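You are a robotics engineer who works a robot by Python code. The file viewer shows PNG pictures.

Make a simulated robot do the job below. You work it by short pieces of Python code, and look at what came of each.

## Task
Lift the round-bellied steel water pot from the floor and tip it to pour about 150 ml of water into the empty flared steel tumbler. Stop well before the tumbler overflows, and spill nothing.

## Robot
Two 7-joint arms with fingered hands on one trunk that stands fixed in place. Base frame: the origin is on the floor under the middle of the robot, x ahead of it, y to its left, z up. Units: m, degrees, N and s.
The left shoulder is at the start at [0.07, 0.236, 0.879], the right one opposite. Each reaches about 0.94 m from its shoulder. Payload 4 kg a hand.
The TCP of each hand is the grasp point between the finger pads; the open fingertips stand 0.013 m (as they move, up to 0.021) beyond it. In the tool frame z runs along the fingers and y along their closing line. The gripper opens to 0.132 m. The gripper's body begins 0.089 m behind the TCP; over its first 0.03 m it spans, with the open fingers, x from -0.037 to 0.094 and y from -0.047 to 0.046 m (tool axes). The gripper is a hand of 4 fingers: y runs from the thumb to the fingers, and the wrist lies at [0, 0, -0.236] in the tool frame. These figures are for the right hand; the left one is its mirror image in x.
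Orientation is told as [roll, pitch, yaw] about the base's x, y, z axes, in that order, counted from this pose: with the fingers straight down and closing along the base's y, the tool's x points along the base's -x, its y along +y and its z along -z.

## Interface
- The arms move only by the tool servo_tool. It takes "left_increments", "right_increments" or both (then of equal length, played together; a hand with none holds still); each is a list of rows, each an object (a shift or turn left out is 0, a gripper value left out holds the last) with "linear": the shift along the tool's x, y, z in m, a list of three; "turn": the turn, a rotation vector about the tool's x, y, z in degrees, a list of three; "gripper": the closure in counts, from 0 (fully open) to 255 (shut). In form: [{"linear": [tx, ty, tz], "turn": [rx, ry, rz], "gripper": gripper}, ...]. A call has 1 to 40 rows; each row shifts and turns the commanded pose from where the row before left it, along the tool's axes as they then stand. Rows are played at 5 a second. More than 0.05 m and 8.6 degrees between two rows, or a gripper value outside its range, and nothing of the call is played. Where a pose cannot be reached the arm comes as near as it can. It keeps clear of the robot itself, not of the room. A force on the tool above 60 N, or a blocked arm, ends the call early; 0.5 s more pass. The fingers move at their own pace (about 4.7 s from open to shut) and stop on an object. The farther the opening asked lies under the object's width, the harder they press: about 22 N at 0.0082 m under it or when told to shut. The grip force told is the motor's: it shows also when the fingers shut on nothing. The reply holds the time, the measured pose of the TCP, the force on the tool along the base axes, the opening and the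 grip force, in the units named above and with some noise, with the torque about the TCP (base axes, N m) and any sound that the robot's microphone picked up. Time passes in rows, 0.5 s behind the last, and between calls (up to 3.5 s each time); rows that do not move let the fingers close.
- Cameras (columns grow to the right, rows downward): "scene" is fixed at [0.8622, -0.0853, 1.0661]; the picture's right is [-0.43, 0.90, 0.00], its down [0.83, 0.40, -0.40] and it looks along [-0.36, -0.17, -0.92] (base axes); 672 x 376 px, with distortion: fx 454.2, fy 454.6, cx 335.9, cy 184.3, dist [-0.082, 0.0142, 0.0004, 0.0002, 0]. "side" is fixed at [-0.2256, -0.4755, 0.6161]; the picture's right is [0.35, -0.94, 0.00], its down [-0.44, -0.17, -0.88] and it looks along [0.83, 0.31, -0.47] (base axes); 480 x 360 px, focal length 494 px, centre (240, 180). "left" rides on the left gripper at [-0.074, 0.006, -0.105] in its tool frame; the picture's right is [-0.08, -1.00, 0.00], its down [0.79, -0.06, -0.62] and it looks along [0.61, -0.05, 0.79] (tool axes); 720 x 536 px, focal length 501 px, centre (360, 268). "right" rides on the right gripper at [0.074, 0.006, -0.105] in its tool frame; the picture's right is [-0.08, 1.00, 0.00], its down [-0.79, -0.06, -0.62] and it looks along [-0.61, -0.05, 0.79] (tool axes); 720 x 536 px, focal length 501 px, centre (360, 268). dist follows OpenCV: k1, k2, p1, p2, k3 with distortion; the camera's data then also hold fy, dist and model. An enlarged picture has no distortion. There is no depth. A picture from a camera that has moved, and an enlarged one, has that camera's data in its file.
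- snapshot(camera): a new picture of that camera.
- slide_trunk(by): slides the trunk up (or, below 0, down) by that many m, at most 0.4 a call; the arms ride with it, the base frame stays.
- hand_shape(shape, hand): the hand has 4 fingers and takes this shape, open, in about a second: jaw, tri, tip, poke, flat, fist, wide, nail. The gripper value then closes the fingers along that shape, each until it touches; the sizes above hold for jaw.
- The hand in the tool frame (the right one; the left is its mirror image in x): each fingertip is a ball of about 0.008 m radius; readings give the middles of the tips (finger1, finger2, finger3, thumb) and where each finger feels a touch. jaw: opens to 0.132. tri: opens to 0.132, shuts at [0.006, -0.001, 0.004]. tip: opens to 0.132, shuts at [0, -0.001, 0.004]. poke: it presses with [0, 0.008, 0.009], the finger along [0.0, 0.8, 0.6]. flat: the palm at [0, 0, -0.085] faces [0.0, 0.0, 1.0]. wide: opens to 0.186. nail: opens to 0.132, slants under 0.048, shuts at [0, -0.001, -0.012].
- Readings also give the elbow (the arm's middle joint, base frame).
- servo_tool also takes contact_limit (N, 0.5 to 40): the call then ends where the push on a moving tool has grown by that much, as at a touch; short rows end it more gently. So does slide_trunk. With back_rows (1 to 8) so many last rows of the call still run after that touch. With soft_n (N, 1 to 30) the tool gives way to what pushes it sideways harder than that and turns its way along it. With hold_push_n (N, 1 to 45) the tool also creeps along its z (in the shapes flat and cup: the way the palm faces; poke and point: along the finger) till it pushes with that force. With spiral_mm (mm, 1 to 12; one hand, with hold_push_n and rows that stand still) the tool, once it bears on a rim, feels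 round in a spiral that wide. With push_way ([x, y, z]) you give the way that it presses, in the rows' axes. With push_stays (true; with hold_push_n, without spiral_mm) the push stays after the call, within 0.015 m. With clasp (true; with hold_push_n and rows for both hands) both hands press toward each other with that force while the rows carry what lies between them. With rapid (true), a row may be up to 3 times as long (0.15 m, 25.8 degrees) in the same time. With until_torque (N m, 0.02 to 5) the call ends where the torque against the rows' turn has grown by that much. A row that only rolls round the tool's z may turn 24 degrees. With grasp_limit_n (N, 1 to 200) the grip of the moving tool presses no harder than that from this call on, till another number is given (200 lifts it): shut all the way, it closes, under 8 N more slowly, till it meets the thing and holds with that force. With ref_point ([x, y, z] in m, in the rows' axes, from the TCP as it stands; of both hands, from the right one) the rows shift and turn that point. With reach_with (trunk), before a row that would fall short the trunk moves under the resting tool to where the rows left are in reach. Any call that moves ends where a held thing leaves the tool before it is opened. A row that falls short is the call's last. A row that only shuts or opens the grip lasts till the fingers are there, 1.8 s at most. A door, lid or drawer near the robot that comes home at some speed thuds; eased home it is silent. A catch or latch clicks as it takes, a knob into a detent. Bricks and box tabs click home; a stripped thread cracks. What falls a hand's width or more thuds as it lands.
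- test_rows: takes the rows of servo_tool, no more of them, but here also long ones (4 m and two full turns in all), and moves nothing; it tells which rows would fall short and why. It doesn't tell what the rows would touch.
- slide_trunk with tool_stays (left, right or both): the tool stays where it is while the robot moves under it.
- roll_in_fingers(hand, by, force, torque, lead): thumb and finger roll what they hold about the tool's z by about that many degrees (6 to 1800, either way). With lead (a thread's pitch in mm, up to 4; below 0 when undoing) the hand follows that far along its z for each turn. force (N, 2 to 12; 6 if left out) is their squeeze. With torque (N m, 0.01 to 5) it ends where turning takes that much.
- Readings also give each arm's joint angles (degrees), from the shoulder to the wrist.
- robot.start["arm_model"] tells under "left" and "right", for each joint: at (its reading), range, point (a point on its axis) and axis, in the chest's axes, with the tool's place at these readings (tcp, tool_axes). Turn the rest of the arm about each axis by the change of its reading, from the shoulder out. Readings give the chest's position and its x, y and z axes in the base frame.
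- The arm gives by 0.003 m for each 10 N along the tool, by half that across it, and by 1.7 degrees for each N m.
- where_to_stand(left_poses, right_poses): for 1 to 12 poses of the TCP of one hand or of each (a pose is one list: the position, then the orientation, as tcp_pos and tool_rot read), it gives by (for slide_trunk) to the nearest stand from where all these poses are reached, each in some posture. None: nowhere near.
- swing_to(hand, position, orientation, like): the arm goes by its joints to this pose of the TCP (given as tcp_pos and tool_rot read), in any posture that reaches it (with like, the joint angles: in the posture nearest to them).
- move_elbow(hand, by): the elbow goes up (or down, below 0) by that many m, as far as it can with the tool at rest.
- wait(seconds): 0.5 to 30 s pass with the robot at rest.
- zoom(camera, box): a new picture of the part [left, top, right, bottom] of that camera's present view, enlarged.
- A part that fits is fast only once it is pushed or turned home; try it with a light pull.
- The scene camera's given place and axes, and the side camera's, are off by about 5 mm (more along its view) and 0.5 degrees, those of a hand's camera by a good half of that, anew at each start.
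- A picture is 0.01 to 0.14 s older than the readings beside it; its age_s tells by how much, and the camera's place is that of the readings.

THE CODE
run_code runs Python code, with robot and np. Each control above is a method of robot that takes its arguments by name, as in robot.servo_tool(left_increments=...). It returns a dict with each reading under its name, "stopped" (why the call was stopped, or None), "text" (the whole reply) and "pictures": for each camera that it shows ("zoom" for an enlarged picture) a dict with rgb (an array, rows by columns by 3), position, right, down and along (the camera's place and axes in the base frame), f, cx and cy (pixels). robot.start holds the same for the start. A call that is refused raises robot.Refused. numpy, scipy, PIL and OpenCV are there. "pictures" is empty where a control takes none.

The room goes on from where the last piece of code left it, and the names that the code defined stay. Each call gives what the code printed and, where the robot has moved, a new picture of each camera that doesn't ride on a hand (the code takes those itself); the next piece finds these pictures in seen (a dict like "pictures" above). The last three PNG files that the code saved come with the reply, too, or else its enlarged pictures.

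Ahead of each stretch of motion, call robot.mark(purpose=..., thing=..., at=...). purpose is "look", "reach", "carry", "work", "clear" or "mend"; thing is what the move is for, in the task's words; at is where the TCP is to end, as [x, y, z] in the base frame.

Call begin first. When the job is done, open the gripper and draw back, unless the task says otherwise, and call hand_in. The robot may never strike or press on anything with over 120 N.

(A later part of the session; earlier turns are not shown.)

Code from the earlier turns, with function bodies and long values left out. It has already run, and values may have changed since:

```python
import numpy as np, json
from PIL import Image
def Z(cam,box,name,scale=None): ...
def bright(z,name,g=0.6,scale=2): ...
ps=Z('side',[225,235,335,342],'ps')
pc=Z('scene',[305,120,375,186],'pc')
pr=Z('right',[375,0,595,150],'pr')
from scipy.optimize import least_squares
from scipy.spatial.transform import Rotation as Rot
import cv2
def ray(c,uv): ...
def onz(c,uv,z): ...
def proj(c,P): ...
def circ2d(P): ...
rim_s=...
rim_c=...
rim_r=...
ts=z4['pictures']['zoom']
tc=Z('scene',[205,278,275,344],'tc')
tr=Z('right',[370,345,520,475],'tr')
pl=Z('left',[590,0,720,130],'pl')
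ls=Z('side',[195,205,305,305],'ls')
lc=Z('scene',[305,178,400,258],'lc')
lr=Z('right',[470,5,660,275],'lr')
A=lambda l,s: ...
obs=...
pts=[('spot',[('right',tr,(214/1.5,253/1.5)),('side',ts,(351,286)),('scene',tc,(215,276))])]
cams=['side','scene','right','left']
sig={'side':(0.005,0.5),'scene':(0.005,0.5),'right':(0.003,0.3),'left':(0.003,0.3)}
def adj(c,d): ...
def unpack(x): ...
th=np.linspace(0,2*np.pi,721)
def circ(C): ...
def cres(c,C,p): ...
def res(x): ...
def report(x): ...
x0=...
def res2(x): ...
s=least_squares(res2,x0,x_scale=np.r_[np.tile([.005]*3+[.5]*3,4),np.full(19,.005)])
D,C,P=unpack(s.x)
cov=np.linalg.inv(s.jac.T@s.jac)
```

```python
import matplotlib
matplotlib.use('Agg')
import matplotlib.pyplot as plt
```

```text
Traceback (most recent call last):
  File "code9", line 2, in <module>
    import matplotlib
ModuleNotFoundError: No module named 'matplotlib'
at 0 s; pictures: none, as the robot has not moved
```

```python
PC=C['prim'][:2].copy(); TC=C['trim'][:2].copy()
sil=[('side',ps,A([(322,222),(290,252),(262,288),(245,345),(236,400),(231,445),(240,485),(258,540),(275,585),(300,620),(350,655),(410,680),(480,689),(550,679),(610,650),(655,610),(680,560),(700,510),(712,460),(707,400),(698,330),(685,295),(660,262),(640,240),(334,240),(335,258),(617,262)],2)),
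('scene',pc,A([(450,260),(425,305),(408,370),(397,440),(402,490),(425,545),(460,605),(500,655),(560,692),(620,710),(670,714),(730,708),(800,675),(850,628),(890,575),(922,520),(940,460),(938,400),(922,335),(905,290),(885,255)],2)),
('left',pl,A([(555,0),(520,50),(480,115),(450,190),(433,300),(440,365),(470,455),(490,505),(520,563),(560,605),(610,636),(700,670),(790,699),(860,712),(920,711)],1.5)),
('right',pr,A([(78,50),(78,150),(100,240),(135,315),(180,372),(240,425),(300,468)],1.5))]
zs=np.arange(0,0.131,0.005)
for z in zs:
    print(round(z,3),[round(float(np.linalg.norm(onz(adj(c,D[cn]),p,z)[:,:2]-PC,axis=1).min()),4) for cn,c,p in sil])
# inner neck & water line
wl=[('scene',pc,A([(513,268),(560,243),(620,228),(680,223),(750,232),(800,252),(822,266)],2)),
('right',pr,A([(480,438),(570,408),(650,360),(720,295),(770,225),(800,175)],1.5)),
('left',pl,A([(945,586),(995,562),(1040,532),(1078,503)],1.5))]
print('water')
for z in np.arange(0.05,0.105,0.005):
    print(round(z,3),[np.round(np.linalg.norm(onz(adj(c,D[cn]),p,z)[:,:2]-PC,axis=1),4) for cn,c,p in wl])
nk=[('scene',pc,A([(510,290),(530,355),(590,405),(670,424),(750,403),(805,355),(826,290),(815,235),(760,175),(670,152),(580,178),(525,230)],2)),
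('right',pr,A([(400,0),(335,100),(310,215),(330,325),(400,410),(500,446),(620,420),(720,360),(790,260),(818,130),(805,50)],1.5))]
for cn,c,p in nk:
    for z in (0.105,0.11,0.115,0.12): print(cn,z,np.round(circ2d(onz(adj(c,D[cn]),p,z)),4))
tsil=[('side',ts,A([(314,225),(320,280),(324,350),(328,450),(333,590),(652,250),(635,295),(618,350),(600,420),(583,480),(552,600)],2)),
('right',tr,A([(334,490),(341,430),(344,350),(347,275),(706,447),(680,390),(655,320),(630,245)],1.5))]
for z in np.arange(0,0.121,0.01):
    print(round(z,3),[round(float(np.linalg.norm(onz(adj(c,D[cn]),p,z)[:,:2]-TC,axis=1).min()),4) for cn,c,p in tsil])
for cn,c,p in tsil:
    zz=np.arange(0,0.125,0.001); rr=np.array([np.linalg.norm(onz(adj(c,D[cn]),p,z)[:,:2]-TC,axis=1) for z in zz])
    print(cn,[(round(zz[i],3),round(rr[i,j],4)) for j,i in enumerate(rr.argmin(0))])
```

```text
0.0 [0.0408, 0.0462, 0.0457, 0.0567]
0.005 [0.0457, 0.0484, 0.0483, 0.0569]
0.01 [0.0501, 0.05, 0.0509, 0.0572]
0.015 [0.0532, 0.0513, 0.0531, 0.0575]
0.02 [0.0541, 0.0527, 0.0546, 0.0578]
0.025 [0.0554, 0.0541, 0.0555, 0.0581]
0.03 [0.0573, 0.0552, 0.0566, 0.0584]
0.035 [0.058, 0.0562, 0.0578, 0.0587]
0.04 [0.059, 0.0573, 0.059, 0.0591]
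0.045 [0.0599, 0.0584, 0.06, 0.0594]
0.05 [0.059, 0.0594, 0.0599, 0.0589]
0.055 [0.0586, 0.0586, 0.0589, 0.0582]
0.06 [0.0577, 0.0578, 0.0579, 0.0572]
0.065 [0.055, 0.057, 0.057, 0.0562]
0.07 [0.0504, 0.0561, 0.0564, 0.0553]
0.075 [0.0461, 0.055, 0.0553, 0.0544]
0.08 [0.0423, 0.0536, 0.0541, 0.0534]
0.085 [0.0391, 0.0521, 0.0522, 0.0523]
0.09 [0.0367, 0.0507, 0.0502, 0.0512]
0.095 [0.0349, 0.0494, 0.0485, 0.0502]
0.1 [0.0334, 0.0482, 0.047, 0.0492]
0.105 [0.0332, 0.0472, 0.0458, 0.0483]
0.11 [0.034, 0.0463, 0.0449, 0.0474]
0.115 [0.036, 0.0456, 0.0444, 0.0466]
0.12 [0.0389, 0.0451, 0.0442, 0.0458]
0.125 [0.042, 0.0447, 0.0443, 0.0452]
0.13 [0.045, 0.0445, 0.0448, 0.0445]
water
0.05 [array([0.0531, 0.0525, 0.0515, 0.0516, 0.0524, 0.0528, 0.0528]), array([0.0533, 0.0528, 0.0527, 0.0529, 0.0529, 0.0537]), array([0.0512, 0.051 , 0.0503, 0.0498])]
0.055 [array([0.0509, 0.05  , 0.0487, 0.0487, 0.0497, 0.0504, 0.0506]), array([0.0515, 0.0508, 0.0506, 0.0508, 0.0509, 0.0518]), array([0.0483, 0.0477, 0.0468, 0.0462])]
0.06 [array([0.0488, 0.0474, 0.0459, 0.0459, 0.047 , 0.0481, 0.0485]), array([0.0497, 0.0488, 0.0485, 0.0487, 0.0489, 0.0499]), array([0.0455, 0.0446, 0.0434, 0.0426])]
0.065 [array([0.0467, 0.045 , 0.0432, 0.0431, 0.0444, 0.0458, 0.0464]), array([0.0479, 0.0468, 0.0464, 0.0466, 0.047 , 0.048 ]), array([0.0428, 0.0416, 0.0401, 0.039 ])]
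0.07 [array([0.0447, 0.0425, 0.0404, 0.0402, 0.0418, 0.0435, 0.0444]), array([0.0461, 0.0448, 0.0443, 0.0445, 0.045 , 0.0461]), array([0.0403, 0.0387, 0.0368, 0.0356])]
0.075 [array([0.0428, 0.0401, 0.0376, 0.0374, 0.0392, 0.0414, 0.0425]), array([0.0443, 0.0428, 0.0422, 0.0424, 0.043 , 0.0442]), array([0.038 , 0.0359, 0.0337, 0.0322])]
0.08 [array([0.041 , 0.0378, 0.0349, 0.0345, 0.0367, 0.0393, 0.0407]), array([0.0426, 0.0408, 0.0401, 0.0403, 0.041 , 0.0424]), array([0.036 , 0.0334, 0.0308, 0.0289])]
0.085 [array([0.0393, 0.0356, 0.0322, 0.0317, 0.0342, 0.0373, 0.039 ]), array([0.0409, 0.0388, 0.038 , 0.0382, 0.0391, 0.0406]), array([0.0343, 0.0312, 0.0281, 0.0257])]
0.09 [array([0.0378, 0.0334, 0.0295, 0.0289, 0.0317, 0.0354, 0.0374]), array([0.0392, 0.0368, 0.0359, 0.0361, 0.0372, 0.0388]), array([0.0329, 0.0292, 0.0256, 0.0228])]
0.095 [array([0.0364, 0.0313, 0.0268, 0.026 , 0.0293, 0.0337, 0.036 ]), array([0.0376, 0.0349, 0.0338, 0.0341, 0.0352, 0.037 ]), array([0.0319, 0.0277, 0.0235, 0.0202])]
0.1 [array([0.0351, 0.0294, 0.0242, 0.0232, 0.0271, 0.0321, 0.0348]), array([0.036 , 0.0329, 0.0316, 0.032 , 0.0334, 0.0353]), array([0.0313, 0.0266, 0.0219, 0.0181])]
scene 0.105 [ 0.386  -0.3158  0.0328  0.0004]
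scene 0.11 [ 0.3885 -0.3146  0.0327  0.0004]
scene 0.115 [ 0.391  -0.3134  0.0325  0.0004]
scene 0.12 [ 0.3934 -0.3122  0.0323  0.0004]
right 0.105 [ 0.3924 -0.3116  0.0335  0.0003]
right 0.11 [ 0.3911 -0.3128  0.033   0.0003]
right 0.115 [ 0.3898 -0.3139  0.0326  0.0003]
right 0.12 [ 0.3885 -0.3151  0.0321  0.0003]
0.0 [0.0268, 0.0624]
0.01 [0.0258, 0.0514]
0.02 [0.0317, 0.0415]
0.03 [0.0379, 0.0337]
0.04 [0.0297, 0.0296]
0.05 [0.0315, 0.0304]
0.06 [0.0321, 0.0317]
0.07 [0.0321, 0.0325]
0.08 [0.0345, 0.0335]
0.09 [0.0348, 0.0357]
0.1 [0.0371, 0.0368]
0.11 [0.0409, 0.0423]
0.12 [0.0518, 0.0516]
side [(np.float64(0.102), np.float64(0.0369)), (np.float64(0.088), np.float64(0.0344)), (np.float64(0.07), np.float64(0.0321)), (np.float64(0.043), np.float64(0.029)), (np.float64(0.006), np.float64(0.0248)), (np.float64(0.104), np.float64(0.0388)), (np.float64(0.092), np.float64(0.0363)), (np.float64(0.077), np.float64(0.0341)), (np.float64(0.059), np.float64(0.032)), (np.float64(0.043), np.float64(0.0298)), (np.float64(0.01), np.float64(0.0261))]
right [(np.float64(0.095), np.float64(0.0366)), (np.float64(0.081), np.float64(0.034)), (np.float64(0.062), np.float64(0.0317)), (np.float64(0.043), np.float64(0.0294)), (np.float64(0.095), np.float64(0.0361)), (np.float64(0.081), np.float64(0.0334)), (np.float64(0.064), np.float64(0.0314)), (np.float64(0.044), np.float64(0.0295))]
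at 0 s; pictures: none, as the robot has not moved
```

```python
sil[0]=('side',ps,sil[0][2][:-3])
for z in np.arange(0.06,0.105,0.004):
    print(round(z,3),[round(float(np.linalg.norm(onz(adj(c,D[cn]),p,z)[:,:2]-PC,axis=1).min()),4) for cn,c,p in sil])
for z in (0.036,0.038,0.04,0.042):
    print(round(z,3),[np.round(np.linalg.norm(onz(adj(c,D[cn]),p,z)[:,:2]-PC,axis=1),4) for cn,c,p in wl])
sc=robot.start['pictures']['scene']
def und(c,uv):
    K=np.array([[c['f'],0,c['cx']],[0,c['fy'],c['cy']],[0,0,1]])
    return cv2.undistortPoints(np.array(uv,float).reshape(-1,1,2),K,c['dist'],P=K).reshape(-1,2)
sca=adj(sc,D['scene'])
print('wheel',onz(sca,und(sc,[(160,118),(180,155),(186,190),(175,235),(150,278),(110,315),(60,340)]),0.02))
print('wheel2',onz(sca,und(sc,[(125,105),(132,150),(115,205),(80,255),(30,290)]),0.07))
print('base',onz(sca,und(sc,[(402,80),(440,150),(518,180),(580,160),(620,130)]),0.04))
print('box',onz(sca,und(sc,[(268,375),(280,357),(323,352),(330,370)]),0.14))
AM=robot.start['arm_model']['right']
def fk(q,chest=np.array([0.0014,-0.0007,0.8775])):
    R=np.eye(3); t=np.zeros(3); pts=[]
    for i in range(7):
        a=np.array(AM['axis'][i]); a/=np.linalg.norm(a); p=np.array(AM['point'][i])
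        pts.append(R@p+t+chest)
        Ri=Rot.from_rotvec(a*np.radians(q[i]-AM['at'][i])).as_matrix()
        t=t+R@(p-Ri@p); R=R@Ri
    return R@np.array(AM['tcp'])+t+chest, R@np.array(AM['tool_axes']).T, np.array(pts)
R0=np.diag([-1.,1,-1])
def rpy2R(r): return Rot.from_euler('xyz',r,degrees=True).as_matrix()@R0
def R2rpy(R): return Rot.from_matrix(R@R0).as_euler('xyz',degrees=True)
def graspR(psi,p,up=True):
    psi,p=np.radians([psi,p]); z=np.array([np.cos(psi)*np.cos(p),np.sin(psi)*np.cos(p),-np.sin(p)])
    x=np.array([np.cos(psi)*np.sin(p),np.sin(psi)*np.sin(p),np.cos(p)])*(1 if up else -1)
    return np.c_[x,np.cross(z,x),z]
rng=np.array(AM['range'])
def ik(P,R,q0,dz):
    ch=np.array([0.0014,-0.0007,0.8775+dz])
    def f(q):
        p,r,_=fk(q,ch)
        return np.r_[(p-P)*1000,np.degrees(Rot.from_matrix(r@R.T).as_rotvec())*5,2*((q-rng.mean(1))/(np.ptp(rng,axis=1)/2))**3,0.002*(q-q0)]
    s=least_squares(f,np.clip(q0,rng[:,0]+1,rng[:,1]-1),bounds=(rng[:,0],rng[:,1]))
    return s.x,np.linalg.norm(s.fun[:6]),fk(s.x,ch)[2]
q0=np.array(AM['at'])
for up in (True,):
  for dz in (-0.25,-0.35):
    for psi in (20,45,70,90):
        q,e,pp=ik(np.r_[PC,0.046],graspR(psi,22,up),q0+np.array([0,0,0,0,0,0,90 if up else 0]),dz)
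        print(up,dz,psi,np.round(q),round(e,1),pp[3],pp[4])
```

```text
0.06 [0.0577, 0.0578, 0.0579, 0.0572]
0.064 [0.0574, 0.0572, 0.0572, 0.0564]
0.068 [0.0568, 0.0565, 0.0566, 0.0557]
0.072 [0.0565, 0.0558, 0.0561, 0.0549]
0.076 [0.0553, 0.0548, 0.055, 0.0542]
0.08 [0.0529, 0.0536, 0.0541, 0.0534]
0.084 [0.0506, 0.0524, 0.0526, 0.0525]
0.088 [0.0475, 0.0512, 0.051, 0.0516]
0.092 [0.0447, 0.0502, 0.0495, 0.0508]
0.096 [0.0423, 0.0491, 0.0482, 0.05]
0.1 [0.0404, 0.0482, 0.047, 0.0492]
0.104 [0.039, 0.0474, 0.046, 0.0484]
0.036 [array([0.0596, 0.0598, 0.0593, 0.0596, 0.06  , 0.0597, 0.0593]), array([0.0585, 0.0585, 0.0587, 0.0588, 0.0586, 0.0591]), array([0.0599, 0.0604, 0.0602, 0.0601])]
0.038 [array([0.0586, 0.0587, 0.0582, 0.0584, 0.0589, 0.0587, 0.0584]), array([0.0578, 0.0577, 0.0578, 0.0579, 0.0578, 0.0583]), array([0.0586, 0.059 , 0.0588, 0.0586])]
0.04 [array([0.0577, 0.0577, 0.0571, 0.0573, 0.0578, 0.0577, 0.0574]), array([0.057 , 0.0569, 0.057 , 0.0571, 0.057 , 0.0575]), array([0.0574, 0.0577, 0.0574, 0.0572])]
0.042 [array([0.0568, 0.0566, 0.056 , 0.0561, 0.0567, 0.0567, 0.0565]), array([0.0563, 0.0561, 0.0561, 0.0562, 0.0562, 0.0568]), array([0.0561, 0.0563, 0.0559, 0.0557])]
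wheel [[ 0.4782 -0.8182  0.02  ]
 [ 0.5499 -0.7022  0.02  ]
 [ 0.627  -0.6318  0.02  ]
 [ 0.7389 -0.5904  0.02  ]
 [ 0.8539 -0.5854  0.02  ]
 [ 0.9675 -0.6211  0.02  ]
 [ 1.0673 -0.6933  0.02  ]]
wheel2 [[ 0.5033 -0.8947  0.07  ]
 [ 0.6062 -0.7937  0.07  ]
 [ 0.7469 -0.7416  0.07  ]
 [ 0.8848 -0.742   0.07  ]
 [ 1.0039 -0.798   0.07  ]]
base [[ 0.0954 -0.265   0.04  ]
 [ 0.2562 -0.0943  0.04  ]
 [ 0.2506  0.1122  0.04  ]
 [ 0.1251  0.2434  0.04  ]
 [-0.0135  0.3234  0.04  ]]
box [[ 0.9092 -0.2157  0.14  ]
 [ 0.8702 -0.2107  0.14  ]
 [ 0.8256 -0.1404  0.14  ]
 [ 0.8492 -0.1139  0.14  ]]
True -0.25 20 [-35.  13.  17.  92. -33.  13.  93.] 0.0 [-0.0956 -0.3243  0.3344] [ 0.1241 -0.4098  0.1798]
True -0.25 45 [-25.  38.   0.  80. -39.  29.  95.] 0.0 [-0.0186 -0.4496  0.3682] [ 0.1984 -0.5009  0.1956]
True -0.25 70 [  6.  55. -45.  63. -39.  52.  94.] 0.0 [ 0.1145 -0.5076  0.416 ] [ 0.3042 -0.5389  0.2098]
True -0.25 90 [ 39.  49. -93.  46. -40.  72.  87.] 0.0 [ 0.2259 -0.4777  0.4332] [ 0.3945 -0.5274  0.2128]
True -0.35 20 [-40.   9.  27. 112. -41.   2. 101.] 0.0 [-0.1285 -0.3016  0.2491] [ 0.1171 -0.4127  0.1665]
True -0.35 45 [-35.  35.  19. 100. -49.  19. 103.] 0.0 [-0.0669 -0.4433  0.2844] [ 0.1896 -0.5062  0.1858]
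True -0.35 70 [-13.  66. -22.  87. -38.  44. 106.] 0.0 [ 0.064  -0.5464  0.372 ] [ 0.2909 -0.5447  0.2047]
True -0.35 90 [ 38.  66. -79.  73. -46.  61.  93.] 0.0 [ 0.1769 -0.5407  0.4001] [ 0.3871 -0.5429  0.2123]
at 0 s; pictures: none, as the robot has not moved
```

```python
psa=adj(ps,D['side'])
for z in (0.098,0.1,0.102,0.104,0.106):
    print(z,np.linalg.norm(onz(psa,A([(480,327),(400,315),(560,317),(350,283)],2),z)[:,:2]-PC,axis=1))
prof=np.array([(0,0.039),(0.0135,0.053),(0.0465,0.0602),(0.078,0.0545),(0.1025,0.0340),(0.114,0.0333),(0.13,0.0438)])
im=np.array(Image.open('ps.png'))
for z,r in prof:
    q=proj(psa,circ([PC[0],PC[1],z,r]))*2
    for u in q[::6]: cv2.circle(im,(int(round(u[0])),int(round(u[1]))),1,(255,0,0),-1)
Image.fromarray(im).save('ov.png')
zz=np.arange(0.0015,0.13,0.0002)+0.0001
rin=np.interp(zz,prof[:,0],prof[:,1])-0.001
V0=(np.pi*rin**2*0.0002)[zz<0.0395].sum()*1e6; print('V0',V0,'cap',(np.pi*rin**2*0.0002).sum()*1e6)
def kept(t,head=0.0):
    t=np.radians(t)
    low=zz*np.cos(t)-rin*np.sin(t)
    i0=np.searchsorted(zz,0.09); i=i0+np.argmax(low[i0:]); h=low[i]+head
    d=np.clip((zz*np.cos(t)-h)/np.sin(t)/rin,-1,1)
    a=rin**2*(np.arccos(d)-d*np.sqrt(1-d*d))
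    hl=low[-1]+head; d2=np.clip((zz*np.cos(t)-hl)/np.sin(t)/rin,-1,1); a2=rin**2*(np.arccos(d2)-d2*np.sqrt(1-d2*d2))
    return a[:i].sum()*0.0002*1e6,a2.sum()*0.0002*1e6
for t in range(56,92,2): print(t,np.round(kept(t)),np.round(kept(t,0.002)))
tprof=np.array([(0,0.0243),(0.043,0.0294),(0.062,0.0316),(0.081,0.0338),(0.095,0.0362),(0.104,0.0382),(0.112,0.0415),(0.12,0.0483)])
zt=np.arange(0.002,0.12,0.0002); rt=np.interp(zt,tprof[:,0],tprof[:,1])-0.001; Vt=np.cumsum(np.pi*rt**2*0.0002)*1e6
print('tumbler cap',Vt[-1],'level150',np.interp(150,Vt,zt))
tca=adj(tc,D['scene'])
for z in (0.001,0.003,0.005,0.008): print(z,np.round(circ2d(onz(tca,A([(672,455),(690,390),(740,345),(800,333),(850,350),(876,372),(690,520),(745,565)],2),z)),4))
```

```text
0.098 [0.0221 0.0267 0.0258 0.0319]
0.1 [0.0245 0.0284 0.0274 0.0326]
0.102 [0.0269 0.0303 0.029  0.0334]
0.104 [0.0293 0.0322 0.0308 0.0344]
0.106 [0.0316 0.0342 0.0326 0.0356]
V0 325.3260422678153 cap 972.0229687968845
56 [534. 534.] [558. 558.]
58 [503. 498.] [526. 522.]
60 [474. 461.] [497. 485.]
62 [446. 426.] [469. 449.]
64 [418. 391.] [441. 413.]
66 [391. 357.] [413. 379.]
68 [364. 324.] [386. 345.]
70 [338. 292.] [360. 313.]
72 [313. 261.] [334. 281.]
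74 [288. 232.] [309. 251.]
76 [265. 204.] [285. 222.]
78 [241. 177.] [262. 195.]
80 [219. 151.] [239. 168.]
82 [197. 127.] [216. 143.]
84 [176. 104.] [195. 119.]
86 [156.  83.] [174.  97.]
88 [137.  63.] [154.  76.]
90 [118.  46.] [135.  58.]
tumbler cap 372.9781844631189 level150 0.06550181003850486
0.001 [ 0.8268 -0.3326  0.0233  0.0002]
0.003 [ 0.8269 -0.3321  0.0232  0.0002]
0.005 [ 0.827  -0.3317  0.0232  0.0002]
0.008 [ 0.8271 -0.331   0.0231  0.0002]
at 0 s; pictures: ov.png
```

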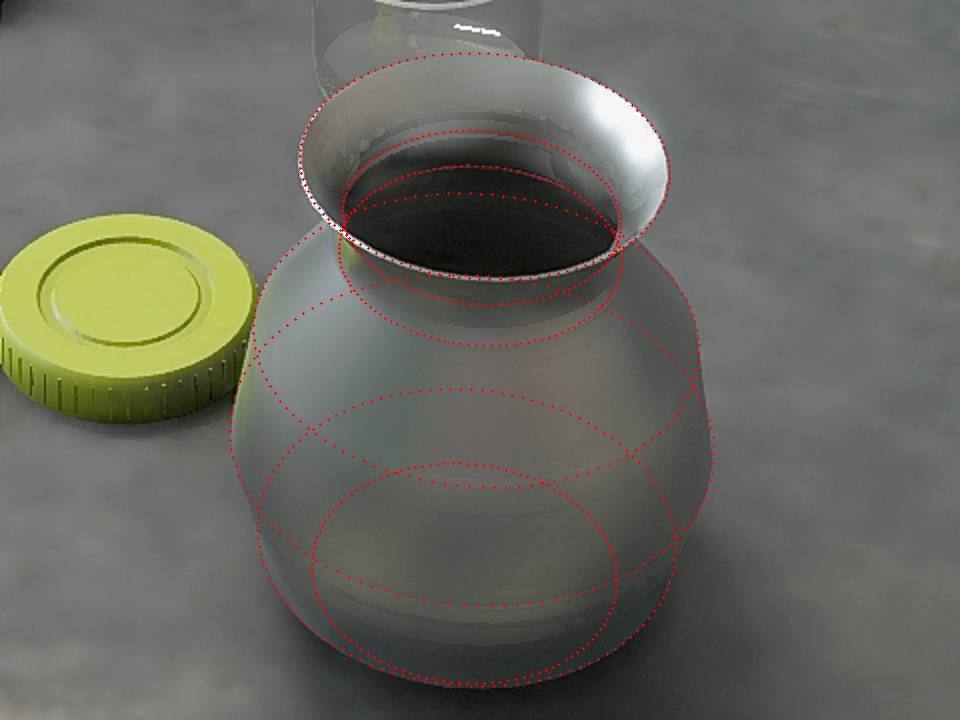

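```python
prof=np.array([(0,0.039),(0.0135,0.053),(0.0465,0.0602),(0.078,0.0545),(0.1066,0.0345),(0.116,0.0335),(0.13,0.0438)])
rin=np.interp(zz,prof[:,0],prof[:,1])-0.001
def Rz(a): return Rot.from_euler('z',a,degrees=True).as_matrix()
def Rx(a): return Rot.from_euler('x',a,degrees=True).as_matrix()
# pot frame: origin at base centre, X = approach direction, Y = thumb side (pour side), Z = axis
def potR(psi,t): return Rz(psi)@Rx(-t)
LIP=np.array([0,0.0438,0.13])
def pour_pose(psi,t,p,back=0.022,h=0.14,g=np.array([0.005,0,0.046])):
    Rp=potR(psi,t); lip=np.r_[TC,h]-back*Rz(psi)[:,1]
    o=lip-Rp@LIP
    return o+Rp@g, Rp@graspR(0,p)
for dz in (-0.3,-0.35):
  for psi in (-20,-10,0,15):
    q=np.array([20,20,0,60,-30,10,90.])
    for t in (40,65,85):
        P_,R_=pour_pose(psi,t,22)
        q,e,pp=ik(P_,R_,q,dz)
        print(dz,psi,t,np.round(q),round(e,1),P_,pp[3],pp[4])
for psi in (-10,0,10):
    poses=[list(np.r_[PC,0.046])+list(R2rpy(graspR(40,22)))]
    for t in (40,65,85):
        P_,R_=pour_pose(psi,t,22); poses.append(list(P_)+list(R2rpy(R_)))
    print(psi,robot.where_to_stand(right_poses=[[float(v) for v in p] for p in poses])['text'])
```

```text
-0.3 -20 40 [ 36.  12. -32.  35.  37. -17.  88.] 0.0 [ 0.7949 -0.4357  0.1038] [ 0.2928 -0.2931  0.317 ] [ 0.5364 -0.2762  0.1761]
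-0.3 -20 65 [ 44.  18. -70.  33.  44. -39.  91.] 0.0 [ 0.7924 -0.4424  0.1442] [ 0.3127 -0.3169  0.3424] [ 0.5361 -0.2862  0.1731]
-0.3 -20 85 [ 50.  18. -90.  30.  46. -51.  86.] 0.0 [ 0.7949 -0.4357  0.1763] [ 0.3282 -0.3143  0.3585] [ 0.5418 -0.2891  0.1762]
-0.3 -10 40 [ 34.  15. -23.  37.  24.  -8.  82.] 0.0 [ 0.8135 -0.4398  0.1038] [ 0.2848 -0.312   0.3152] [ 0.5349 -0.3194  0.1851]
-0.3 -10 65 [ 37.  16. -38.  36.  37. -13.  68.] 0.0 [ 0.8123 -0.4468  0.1442] [ 0.2938 -0.3143  0.3235] [ 0.5372 -0.3014  0.1818]
-0.3 -10 85 [ 36.  10. -23.  35.  41.   1.  36.] 0.0 [ 0.8135 -0.4398  0.1763] [ 0.2973 -0.2824  0.3187] [ 0.5466 -0.2731  0.1874]
-0.3 0 40 [ 37.  16. -14.  32.   9.   2.  73.] 0.0 [ 0.8326 -0.4406  0.1038] [ 0.2957 -0.3225  0.328 ] [ 0.5416 -0.364   0.1964]
-0.3 0 65 [ 36.  17. -27.  35.  24.  -0.  61.] 0.0 [ 0.8326 -0.4477  0.1442] [ 0.2918 -0.3258  0.3256] [ 0.5405 -0.3411  0.1938]
-0.3 0 85 [ 36.  15. -26.  36.  30.   4.  40.] 0.0 [ 0.8326 -0.4406  0.1763] [ 0.2925 -0.3134  0.3221] [ 0.5423 -0.3201  0.1915]
-0.3 15 40 [ 50.  19. -38.  10.   0.  19.  90.] 15.4 [ 0.8608 -0.4356  0.1038] [ 0.342  -0.3313  0.3834] [ 0.5586 -0.4133  0.2227]
-0.3 15 65 [ 49.  17. -17.  11.   0.  22.  48.] 2.9 [ 0.8627 -0.4425  0.1442] [ 0.3432 -0.3267  0.3829] [ 0.5621 -0.4024  0.2222]
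-0.3 15 85 [42. 16. -9. 24.  2. 22. 23.] 0.0 [ 0.8608 -0.4356  0.1763] [ 0.3178 -0.3267  0.3516] [ 0.5559 -0.3892  0.2141]
-0.35 -20 40 [ 33.  18. -34.  51.  38. -28.  84.] 0.0 [ 0.7949 -0.4357  0.1038] [ 0.2733 -0.3261  0.2606] [ 0.5342 -0.283   0.1629]
-0.35 -20 65 [ 41.  23. -59.  48.  49. -40.  75.] 0.0 [ 0.7924 -0.4424  0.1442] [ 0.2981 -0.3473  0.2904] [ 0.5392 -0.2813  0.16  ]
-0.35 -20 85 [ 48.  24. -79.  44.  55. -49.  66.] 0.0 [ 0.7949 -0.4357  0.1763] [ 0.3201 -0.3475  0.3138] [ 0.5454 -0.2821  0.1574]
-0.35 -10 40 [ 31.  20. -25.  53.  24. -20.  81.] 0.0 [ 0.8135 -0.4398  0.1038] [ 0.2636 -0.3414  0.259 ] [ 0.5313 -0.3269  0.172 ]
-0.35 -10 65 [ 35.  23. -41.  52.  37. -24.  66.] 0.0 [ 0.8123 -0.4468  0.1442] [ 0.2765 -0.3536  0.2742] [ 0.535  -0.311   0.1701]
-0.35 -10 85 [ 35.  19. -39.  50.  45. -17.  42.] 0.0 [ 0.8135 -0.4398  0.1763] [ 0.2827 -0.3325  0.2704] [ 0.5414 -0.2871  0.1678]
-0.35 0 40 [ 32.  21. -18.  49.   9. -11.  78.] 0.0 [ 0.8326 -0.4406  0.1038] [ 0.2686 -0.3518  0.2671] [ 0.5366 -0.3714  0.182 ]
-0.35 0 65 [ 34.  25. -35.  51.  25. -13.  66.] 0.0 [ 0.8326 -0.4477  0.1442] [ 0.2723 -0.3681  0.2781] [ 0.5364 -0.3525  0.1805]
-0.35 0 85 [ 36.  25. -40.  51.  34. -12.  49.] 0.0 [ 0.8326 -0.4406  0.1763] [ 0.2776 -0.3633  0.2798] [ 0.5377 -0.3339  0.1751]
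-0.35 15 40 [ 44.  24. -23.  29.  -8.   8.  79.] 0.0 [ 0.8608 -0.4356  0.1038] [ 0.3131 -0.366   0.3162] [ 0.5623 -0.4326  0.2025]
-0.35 15 65 [ 39.  26. -28.  40.   5.   5.  62.] 0.0 [ 0.8627 -0.4425  0.1442] [ 0.2939 -0.373   0.3001] [ 0.5544 -0.4109  0.1991]
-0.35 15 85 [ 39.  27. -35.  43.  16.   5.  50.] 0.0 [ 0.8608 -0.4356  0.1763] [ 0.2883 -0.3764  0.2968] [ 0.5495 -0.3925  0.1919]
-10 by: None
0 by: None
10 by: None
at 0 s; pictures: scene, side
```

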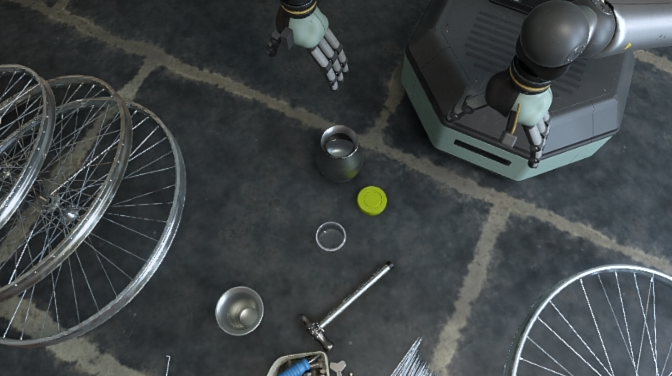

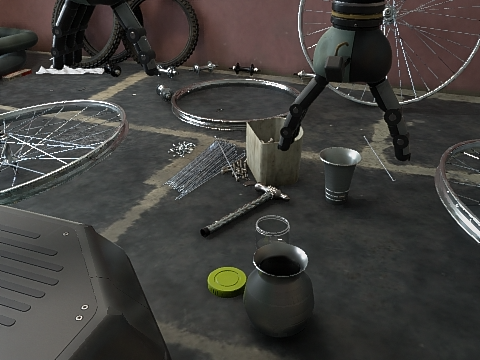

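```python
def wts(l):
    return robot.where_to_stand(right_poses=[[float(v) for v in list(P_)+list(R2rpy(R_))] for P_,R_ in l])['text']
for p in (22,30):
    for psi in (20,40,60,80):
        print('grasp',p,psi,np.round(R2rpy(graspR(psi,p))),wts([(np.r_[PC,0.046],graspR(psi,p))]))
for psi in (-10,0):
    for t in (40,65,85):
        print('pour',psi,t,wts([pour_pose(psi,t,22)]))
```

```text
grasp 22 20 [   0.   68. -160.] by: -0.3
grasp 22 40 [   0.   68. -140.] by: -0.3
grasp 22 60 [   0.   68. -120.] by: -0.3
grasp 22 80 [   0.   68. -100.] by: -0.3
grasp 30 20 [   0.   60. -160.] by: -0.2
grasp 30 40 [   0.   60. -140.] by: -0.3
grasp 30 60 [   0.   60. -120.] by: -0.3
grasp 30 80 [   0.   60. -100.] by: -0.3
pour -10 40 by: None
pour -10 65 by: None
pour -10 85 by: None
pour 0 40 by: None
pour 0 65 by: None
pour 0 85 by: None
at 0 s; pictures: scene, side
```

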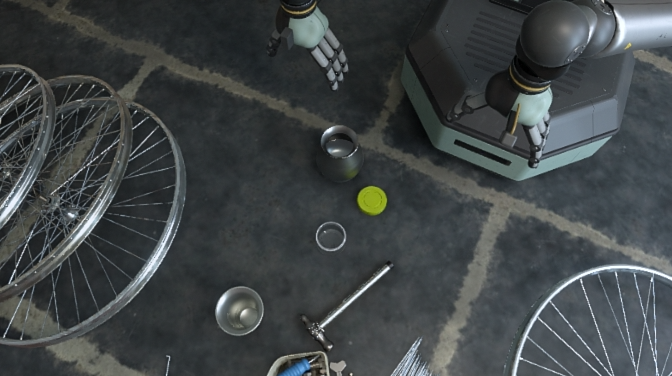

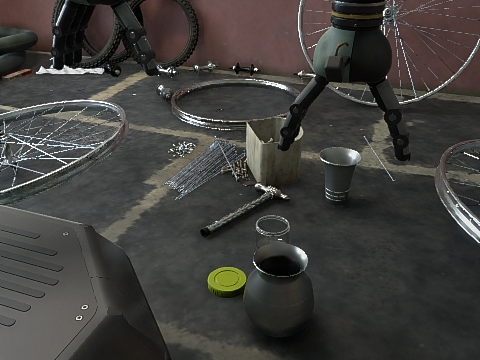

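```python
def rows_from(P0,R0_,poses,grip=None):
    rows=[]; Pp,Rp=np.array(P0),R0_
    for k,(P_,R_) in enumerate(poses):
        r={'linear':[float(v) for v in Rp.T@(P_-Pp)],'turn':[float(v) for v in np.degrees(Rot.from_matrix(Rp.T@R_).as_rotvec())]}
        if grip is not None: r['gripper']=int(grip[k] if hasattr(grip,'__len__') else grip)
        rows.append(r); Pp,Rp=P_,R_
    return rows
Ps=np.array(robot.start['right_tcp_pos']); Rs=rpy2R(robot.start['right_tool_rot'])
for dz in (0.35,0.3):
  up=np.array([0,0,dz])
  for psi in (-20,-10,0):
    l=[(np.r_[PC,0.046]+up-0.1*graspR(45,22)[:,2],graspR(45,22)),(np.r_[PC,0.046]+up,graspR(45,22)),(np.r_[PC,0.16]+up,graspR(45,22))]
    for t in (40,65,75,85):
        P_,R_=pour_pose(psi,t,22,h=0.14+max(0,65-t)*0.002); l.append((P_+up,R_))
    print(dz,psi,robot.test_rows(right_increments=rows_from(Ps,Rs,l))['text'])
```

```text
0.35 -20 every row is in reach
right fingertips at the last pose, as now bent (base frame): [[0.812, -0.429, 0.603], [0.797, -0.446, 0.601], [0.781, -0.463, 0.599], [0.801, -0.433, 0.453]]
0.35 -10 every row is in reach
right fingertips at the last pose, as now bent (base frame): [[0.829, -0.43, 0.603], [0.817, -0.449, 0.601], [0.805, -0.469, 0.599], [0.819, -0.436, 0.453]]
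0.35 0 every row is in reach
right fingertips at the last pose, as now bent (base frame): [[0.846, -0.428, 0.603], [0.838, -0.449, 0.601], [0.829, -0.471, 0.599], [0.837, -0.436, 0.453]]
0.3 -20 every row is in reach
right fingertips at the last pose, as now bent (base frame): [[0.812, -0.429, 0.553], [0.797, -0.446, 0.551], [0.781, -0.463, 0.549], [0.801, -0.433, 0.403]]
0.3 -10 every row is in reach
right fingertips at the last pose, as now bent (base frame): [[0.829, -0.43, 0.553], [0.817, -0.449, 0.551], [0.805, -0.469, 0.549], [0.819, -0.436, 0.403]]
0.3 0 every row is in reach
right fingertips at the last pose, as now bent (base frame): [[0.846, -0.428, 0.553], [0.838, -0.449, 0.551], [0.829, -0.471, 0.549], [0.837, -0.436, 0.403]]
at 0 s; pictures: scene, side
```

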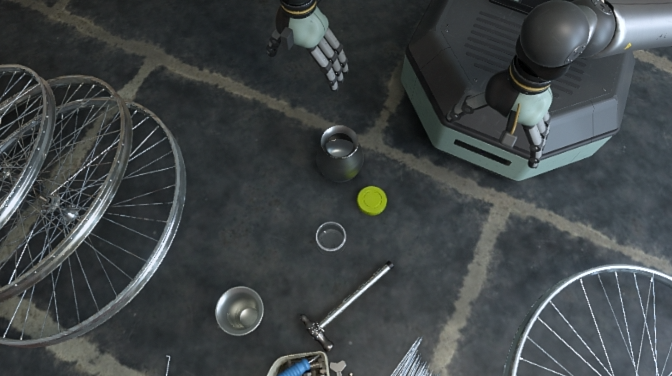

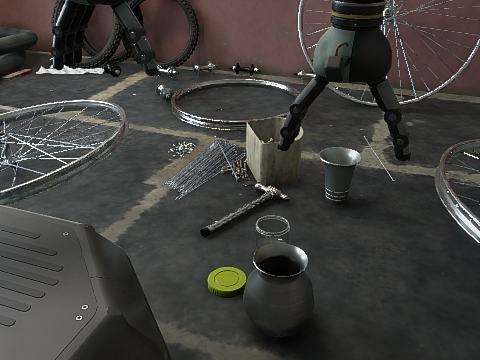

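```python
def tri(l):
    M=np.zeros((3,3)); b=np.zeros(3)
    for c,uv in l:
        d=ray(c,uv)[0]; Q=np.eye(3)-np.outer(d,d); M+=Q; b+=Q@c['position']
    X=np.linalg.solve(M,b); return X,[np.round(proj(c,X)[0]-uv,1) for c,uv in l]
sda=adj(robot.start['pictures']['side'],D['side']); la=adj(snap_left,D['left'])
print(tri([(la,(419,365)),(sda,(65,233))])); print(tri([(la,(514,446)),(sda,(85,307))]))
print(onz(la,[(208,353),(227,351),(190,338),(440,343),(110,405),(525,425)],0.27))
b1=Z('scene',[390,0,672,200],'b1'); bright(b1,'b1',0.7,2)
AML=robot.start['arm_model']['left']
```

```text
(array([ 0.1846, -0.0819,  0.2563]), [array([-0.2,  0.1]), array([ 0.1, -0. ])])
(array([ 0.0802, -0.1869,  0.2555]), [array([ 0.6, -0.3]), array([-0.7, -0.1])])
[[ 0.201   0.0769  0.27  ]
 [ 0.2042  0.0629  0.27  ]
 [ 0.2157  0.0879  0.27  ]
 [ 0.2249 -0.0898  0.27  ]
 [ 0.1323  0.1626  0.27  ]
 [ 0.133  -0.1778  0.27  ]]
b1 (378, 672, 3) 810.5 21.7 348.4
at 0 s; pictures: b1.png
```

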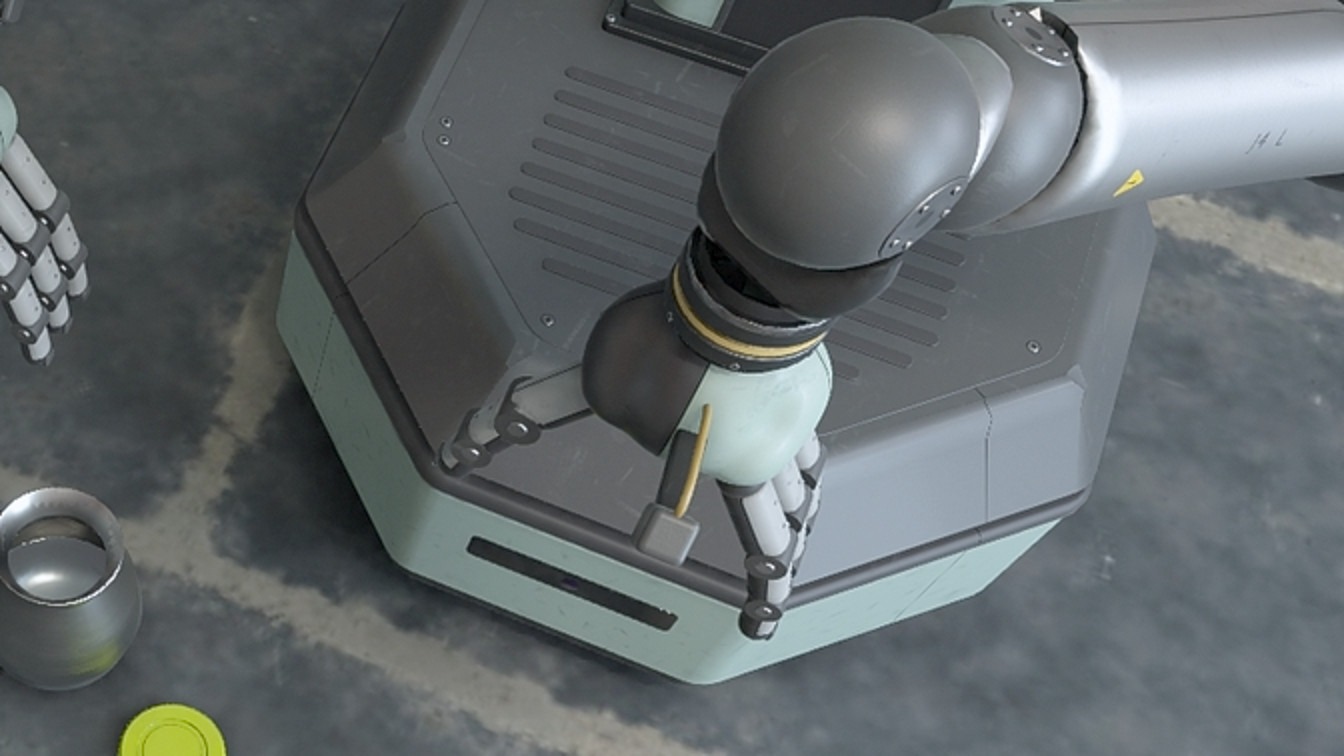

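```python
upr=[{'linear':[0,0,-0.033]} for _ in range(10)]
print(robot.test_rows(left_increments=upr,right_increments=upr)['text'])
up=np.array([0,0,0.33])
l=[(Ps+up,Rs),(np.r_[PC,0.046]+up-0.11*graspR(45,22)[:,2],graspR(45,22)),(np.r_[PC,0.046]+up,graspR(45,22)),(np.r_[PC,0.16]+up,graspR(45,22))]
for t in (40,65,75,85):
    P_,R_=pour_pose(-8,t,22,h=0.14+max(0,65-t)*0.002); l.append((P_+up,R_))
print(robot.test_rows(right_increments=rows_from(Ps,Rs,l))['text'])
q=q0.copy()
for dz in (-0.1,-0.2,-0.33):
    q,e,pp=ik(Ps,Rs,q,dz); print(dz,np.round(q),round(e,1),pp[3])
AMR=AM; AM=AML; q=np.array(AML['at'])
for dz in (0,-0.1,-0.2,-0.33):
    q,e,pp=ik(np.array(robot.start['left_tcp_pos']),Rs,q,dz); print('L',dz,np.round(q),round(e,1),pp[3])
AM=AMR
```

```text
left hand would fall short: row 1, 2, 3, 4, 5, 6, 7, 8, 9, 10 (row 1: joint 6 at its end (1 is at the shoulder); short by 0.021 m and 0.0 degrees; another posture of the arm reaches the last pose; with reach_with the robot looks for a place from which the rows are in reach)
right hand would fall short: row 9, 10 (row 9: joint 3, 5 at its end (1 is at the shoulder); short by 0.018 m and 0.0 degrees; another posture of the arm reaches the last pose; with reach_with the robot looks for a place from which the rows are in reach)
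left fingertips at the last pose, as now bent (base frame): [[0.432, 0.055, 0.741], [0.409, 0.055, 0.741], [0.386, 0.055, 0.741], [0.409, -0.095, 0.742]]
right fingertips at the last pose, as now bent (base frame): [[0.352, -0.32, 0.678], [0.375, -0.32, 0.678], [0.398, -0.32, 0.678], [0.375, -0.469, 0.68]]
right hand would fall short: row 1, 2 (row 1: joint 3, 5 at its end (1 is at the shoulder); short by 0.045 m and 0.0 degrees; another posture of the arm reaches the last pose; with reach_with the robot looks for a place from which the rows are in reach)
right fingertips at the last pose, as now bent (base frame): [[0.833, -0.43, 0.583], [0.821, -0.45, 0.581], [0.81, -0.469, 0.579], [0.822, -0.436, 0.433]]
-0.1 [  81.   78. -103.  119.  -72.  -12.   40.] 0.0 [ 0.1721 -0.5672  0.7561]
-0.2 [ 111.   80. -116.  126.  -84.    0.   46.] 0.0 [ 0.158  -0.5714  0.6987]
-0.33 [ 157.   67. -147.  128.  -84.   22.   49.] 13.5 [ 0.1515 -0.5483  0.6768]
L 0 [  13.    1.  -48.  104.   27. -114.  113.] 0.0 [0.1707 0.2193 0.5441]
L -0.1 [   7.   -5.  -37.  115.    0. -115.  127.] 57.8 [0.1355 0.1872 0.4385]
L -0.2 [   7.   -5.  -36.  124.    0. -115.  127.] 120.6 [0.1396 0.1842 0.3398]
L -0.33 [  12.   -9.  -36.  131.    0. -115.  127.] 199.4 [0.1655 0.1651 0.2198]
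at 0 s; pictures: scene, side
```

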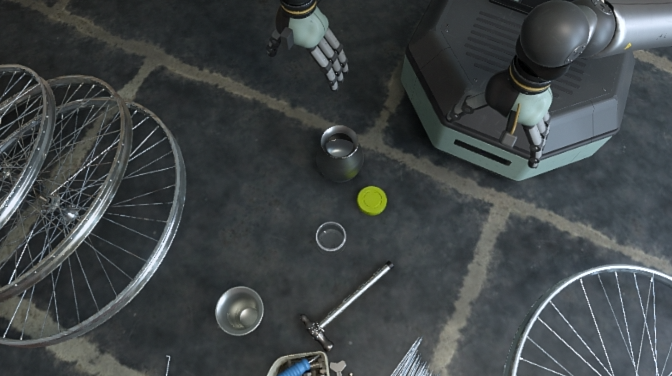

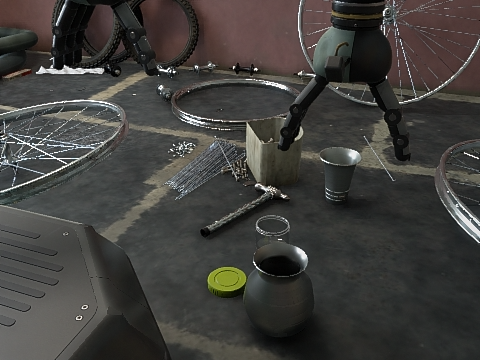

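```python
AM=AML; q=np.array(AML['at']); PL=np.array(robot.start['left_tcp_pos'])
for ez in (0.55,0.57,0.6,0.63,0.66,0.69,0.72):
    def f(q):
        p,r,pp=fk(q); return np.r_[(p-PL)*1000,np.degrees(Rot.from_matrix(r@Rs.T).as_rotvec())*5,(pp[3][2]-ez)*100]
    s_=least_squares(f,np.clip(q,rng[:,0]+.1,rng[:,1]-.1),bounds=(rng[:,0],rng[:,1])); q=s_.x
    print(ez,np.round(q),np.round(np.linalg.norm(s_.fun[:6]),1),fk(q)[2][3],fk(q)[2][4])
AM=AMR
```

```text
0.55 [  15.    2.  -51.  103.   33. -115.  110.] 0.0 [0.1807 0.2254 0.5471] [0.3426 0.0058 0.6179]
0.57 [  15.    2.  -52.  103.   33. -115.  109.] 0.2 [0.1813 0.2257 0.5473] [0.3425 0.0056 0.6178]
0.6 [  16.    2.  -52.  103.   34. -115.  109.] 0.5 [0.1821 0.2262 0.5475] [0.3424 0.0052 0.6176]
0.63 [  16.    3.  -52.  103.   34. -115.  109.] 0.8 [0.1828 0.2267 0.5478] [0.3422 0.0049 0.6174]
0.66 [  16.    3.  -52.  103.   35. -115.  109.] 1.0 [0.1836 0.2271 0.548 ] [0.3421 0.0045 0.6171]
0.69 [  16.    3.  -53.  103.   35. -115.  108.] 1.3 [0.1843 0.2276 0.5483] [0.342  0.0042 0.6169]
0.72 [  16.    3.  -53.  103.   36. -115.  108.] 1.6 [0.1851 0.228  0.5485] [0.3418 0.0039 0.6167]
at 0 s; pictures: none, as the robot has not moved
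```

```python
hz=Z('side',[265,10,425,170],'hz'); bright(hz,'hz',0.55,2.5)
hza=adj(hz,D['side'])
im=np.array(Image.open('hz.png'))
for y in np.arange(-0.08,0.081,0.02):
    for z in np.arange(-0.1,0.021,0.02):
        u=proj(hza,Ps+Rs@np.array([0,y,z]))[0]*2.5; cv2.circle(im,(int(u[0]),int(u[1])),2,(255,0,0),-1)
for a in th[::8]:
    u=proj(hza,Ps+Rs@np.array([0,0.06*np.cos(a),0.06*np.sin(a)-0.003]))[0]*2.5; cv2.circle(im,(int(u[0]),int(u[1])),1,(0,255,0),-1)
for tip in robot.start['right_fingertips']:
    u=proj(hza,Ps+Rs@np.array(tip))[0]*2.5; cv2.circle(im,(int(u[0]),int(u[1])),3,(255,255,0),-1)
Image.fromarray(im).save('hz.png')
hc=Z('scene',[255,0,365,100],'hc'); bright(hc,'hc',0.7,2)
im=np.array(Image.open('hc.png'))
for tip in robot.start['right_fingertips']:
    u=proj(adj(hc,D['scene']),Ps+Rs@np.array(tip))[0]*2; cv2.circle(im,(int(u[0]),int(u[1])),3,(255,0,0),-1)
Image.fromarray(im).save('hc.png')
```

```text
hz (360, 480, 3) 1112.7 3.8 382.5
hc (378, 672, 3) 1669.6 432.9 688.1
at 0 s; pictures: hz.png, hc.png
```

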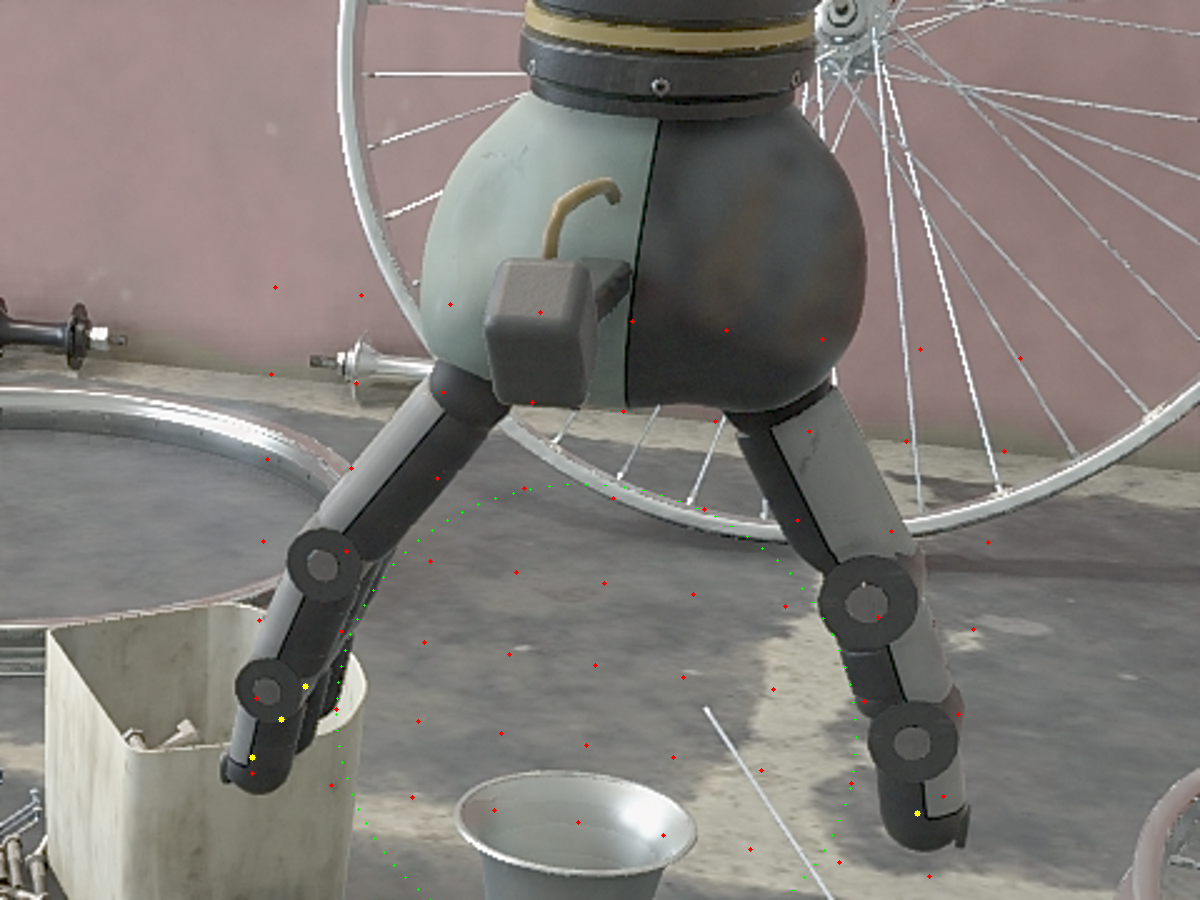

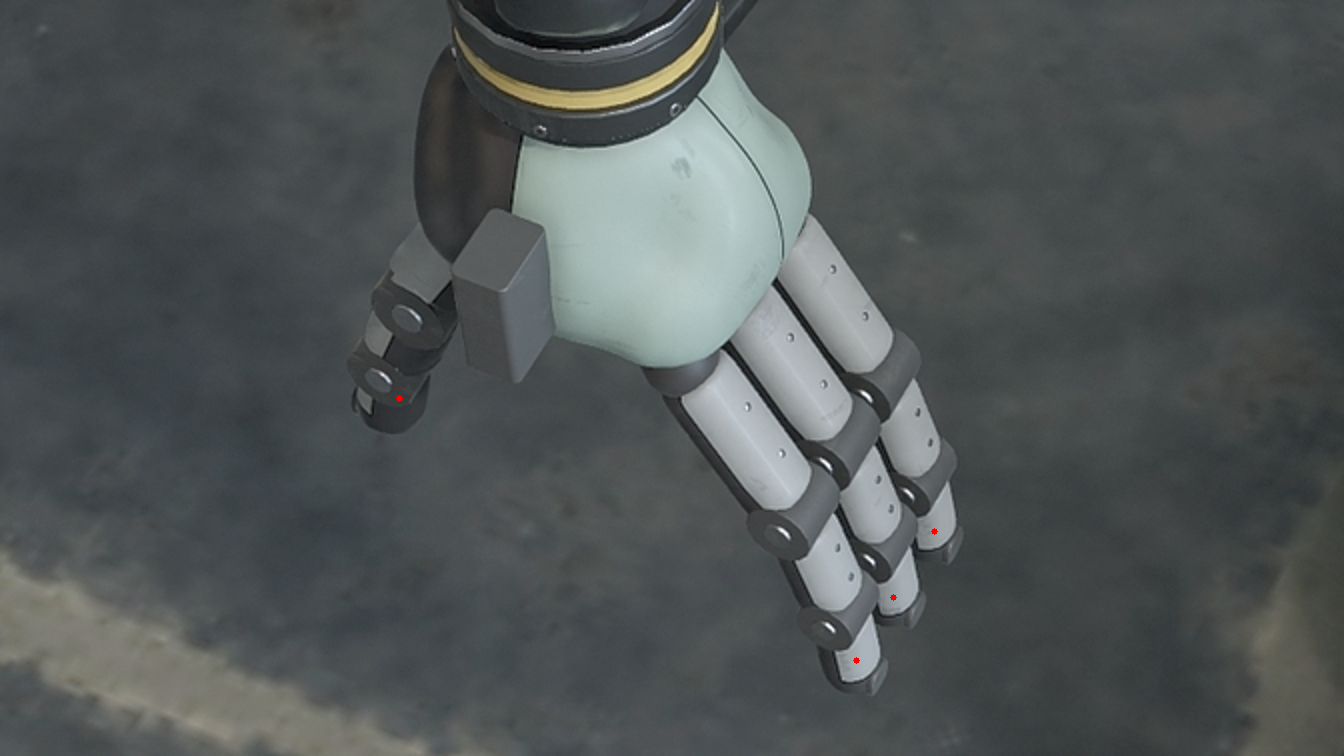

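```python
def ss(n):
    u=np.arange(1,n+1)/n; return u*u*(3-2*u)
def interp(P0,R0_,P1,R1,n):
    rv=Rot.from_matrix(R0_.T@R1).as_rotvec()
    return [(P0+(P1-P0)*s,R0_@Rot.from_rotvec(rv*s).as_matrix()) for s in ss(n)]
PSI=55; PIT=20; DZ=0.33
Rg=graspR(PSI,PIT); ah=Rz(PSI)[:,0]
Pg=np.r_[PC,0.044]-0.001*ah
Ppre=Pg-0.09*ah+np.array([0,0,0.033])
rr=rows_from(Ps,Rs,interp(Ps,Rs,Ppre+[0,0,DZ],Rg,25))
RL1=Rot.from_euler('y',-33,degrees=True).as_matrix()@Rs
ll=rows_from(PL,Rs,interp(PL,Rs,np.array([0.61,0.03,0.62]),RL1,25))
print(max(np.linalg.norm(r['turn']) for r in rr))
print(robot.test_rows(left_increments=ll,right_increments=rr)['text'])
```

```text
8.128680346747988
every row is in reach
left fingertips at the last pose, as now bent (base frame): [[0.632, 0.103, 0.63], [0.612, 0.103, 0.617], [0.593, 0.103, 0.605], [0.612, -0.047, 0.618]]
right fingertips at the last pose, as now bent (base frame): [[0.406, -0.421, 0.428], [0.402, -0.427, 0.406], [0.397, -0.434, 0.385], [0.279, -0.343, 0.407]]
at 0 s; pictures: scene, side
```

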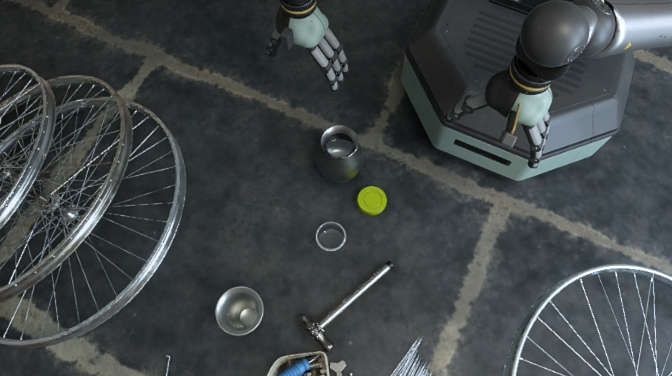

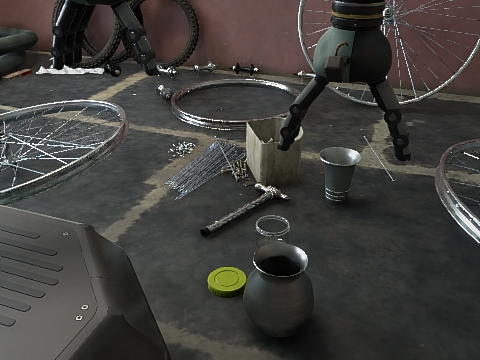

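```python
robot.mark(purpose='reach',thing='steel water pot',at=[float(v) for v in Pg])
r=robot.servo_tool(left_increments=ll,right_increments=rr)
print(r['text'])
```

```text
clock: 6.3
left_tcp_pos: [0.6096, 0.0291, 0.6205]
left_tool_rot: [0.0, -32.9, -0.1]
left_wrist_force: [0.4, 0.2, 0.2]
left_wrist_torque: [-0.02, 0.01, -0.01]
left_grip_width: 0.1319
left_gripper_force: 0.1
left_shape: jaw
left_fingertips: [[-0.0231, 0.0739, 0.0055], [-0.0006, 0.0743, 0.0054], [0.0228, 0.0742, 0.0047], [0.0005, -0.0757, 0.0044]]
left_joint angles: [32.9, 2.6, -36.2, 108.8, 7.3, -107.2, 119.3]
left_elbow: [0.2798, 0.2317, 0.5994]
right_tcp_pos: [0.3382, -0.3897, 0.407]
right_tool_rot: [-0.7, 69.9, -125.7]
right_wrist_force: [-0.4, -0.5, -0.6]
right_wrist_torque: [-0.01, -0.01, 0.01]
right_grip_width: 0.1322
right_gripper_force: 0.0
right_shape: jaw
right_fingertips: [[0.0231, 0.0741, 0.005], [-0.0009, 0.0736, 0.005], [-0.0229, 0.0735, 0.0049], [0.001, -0.0751, 0.0046]]
right_joint angles: [-42.6, 52.9, 17.0, 89.4, -48.1, 43.2, 99.3]
right_elbow: [-0.0467, -0.5183, 0.7057]
left joints allow a turn about the tool's z of: [130.0, -80.0]
right joints allow a turn about the tool's z of: [90.0, -310.0]
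trunk travel left (down, up): [-0.358, 0.582]
chest position: [0.0012, -0.0008, 0.877]
chest axes: [[1.0, 0.0, -0.002], [0.0, 1.0, 0.0018], [0.002, -0.0018, 1.0]]
at 6 s; pictures: scene, side
```

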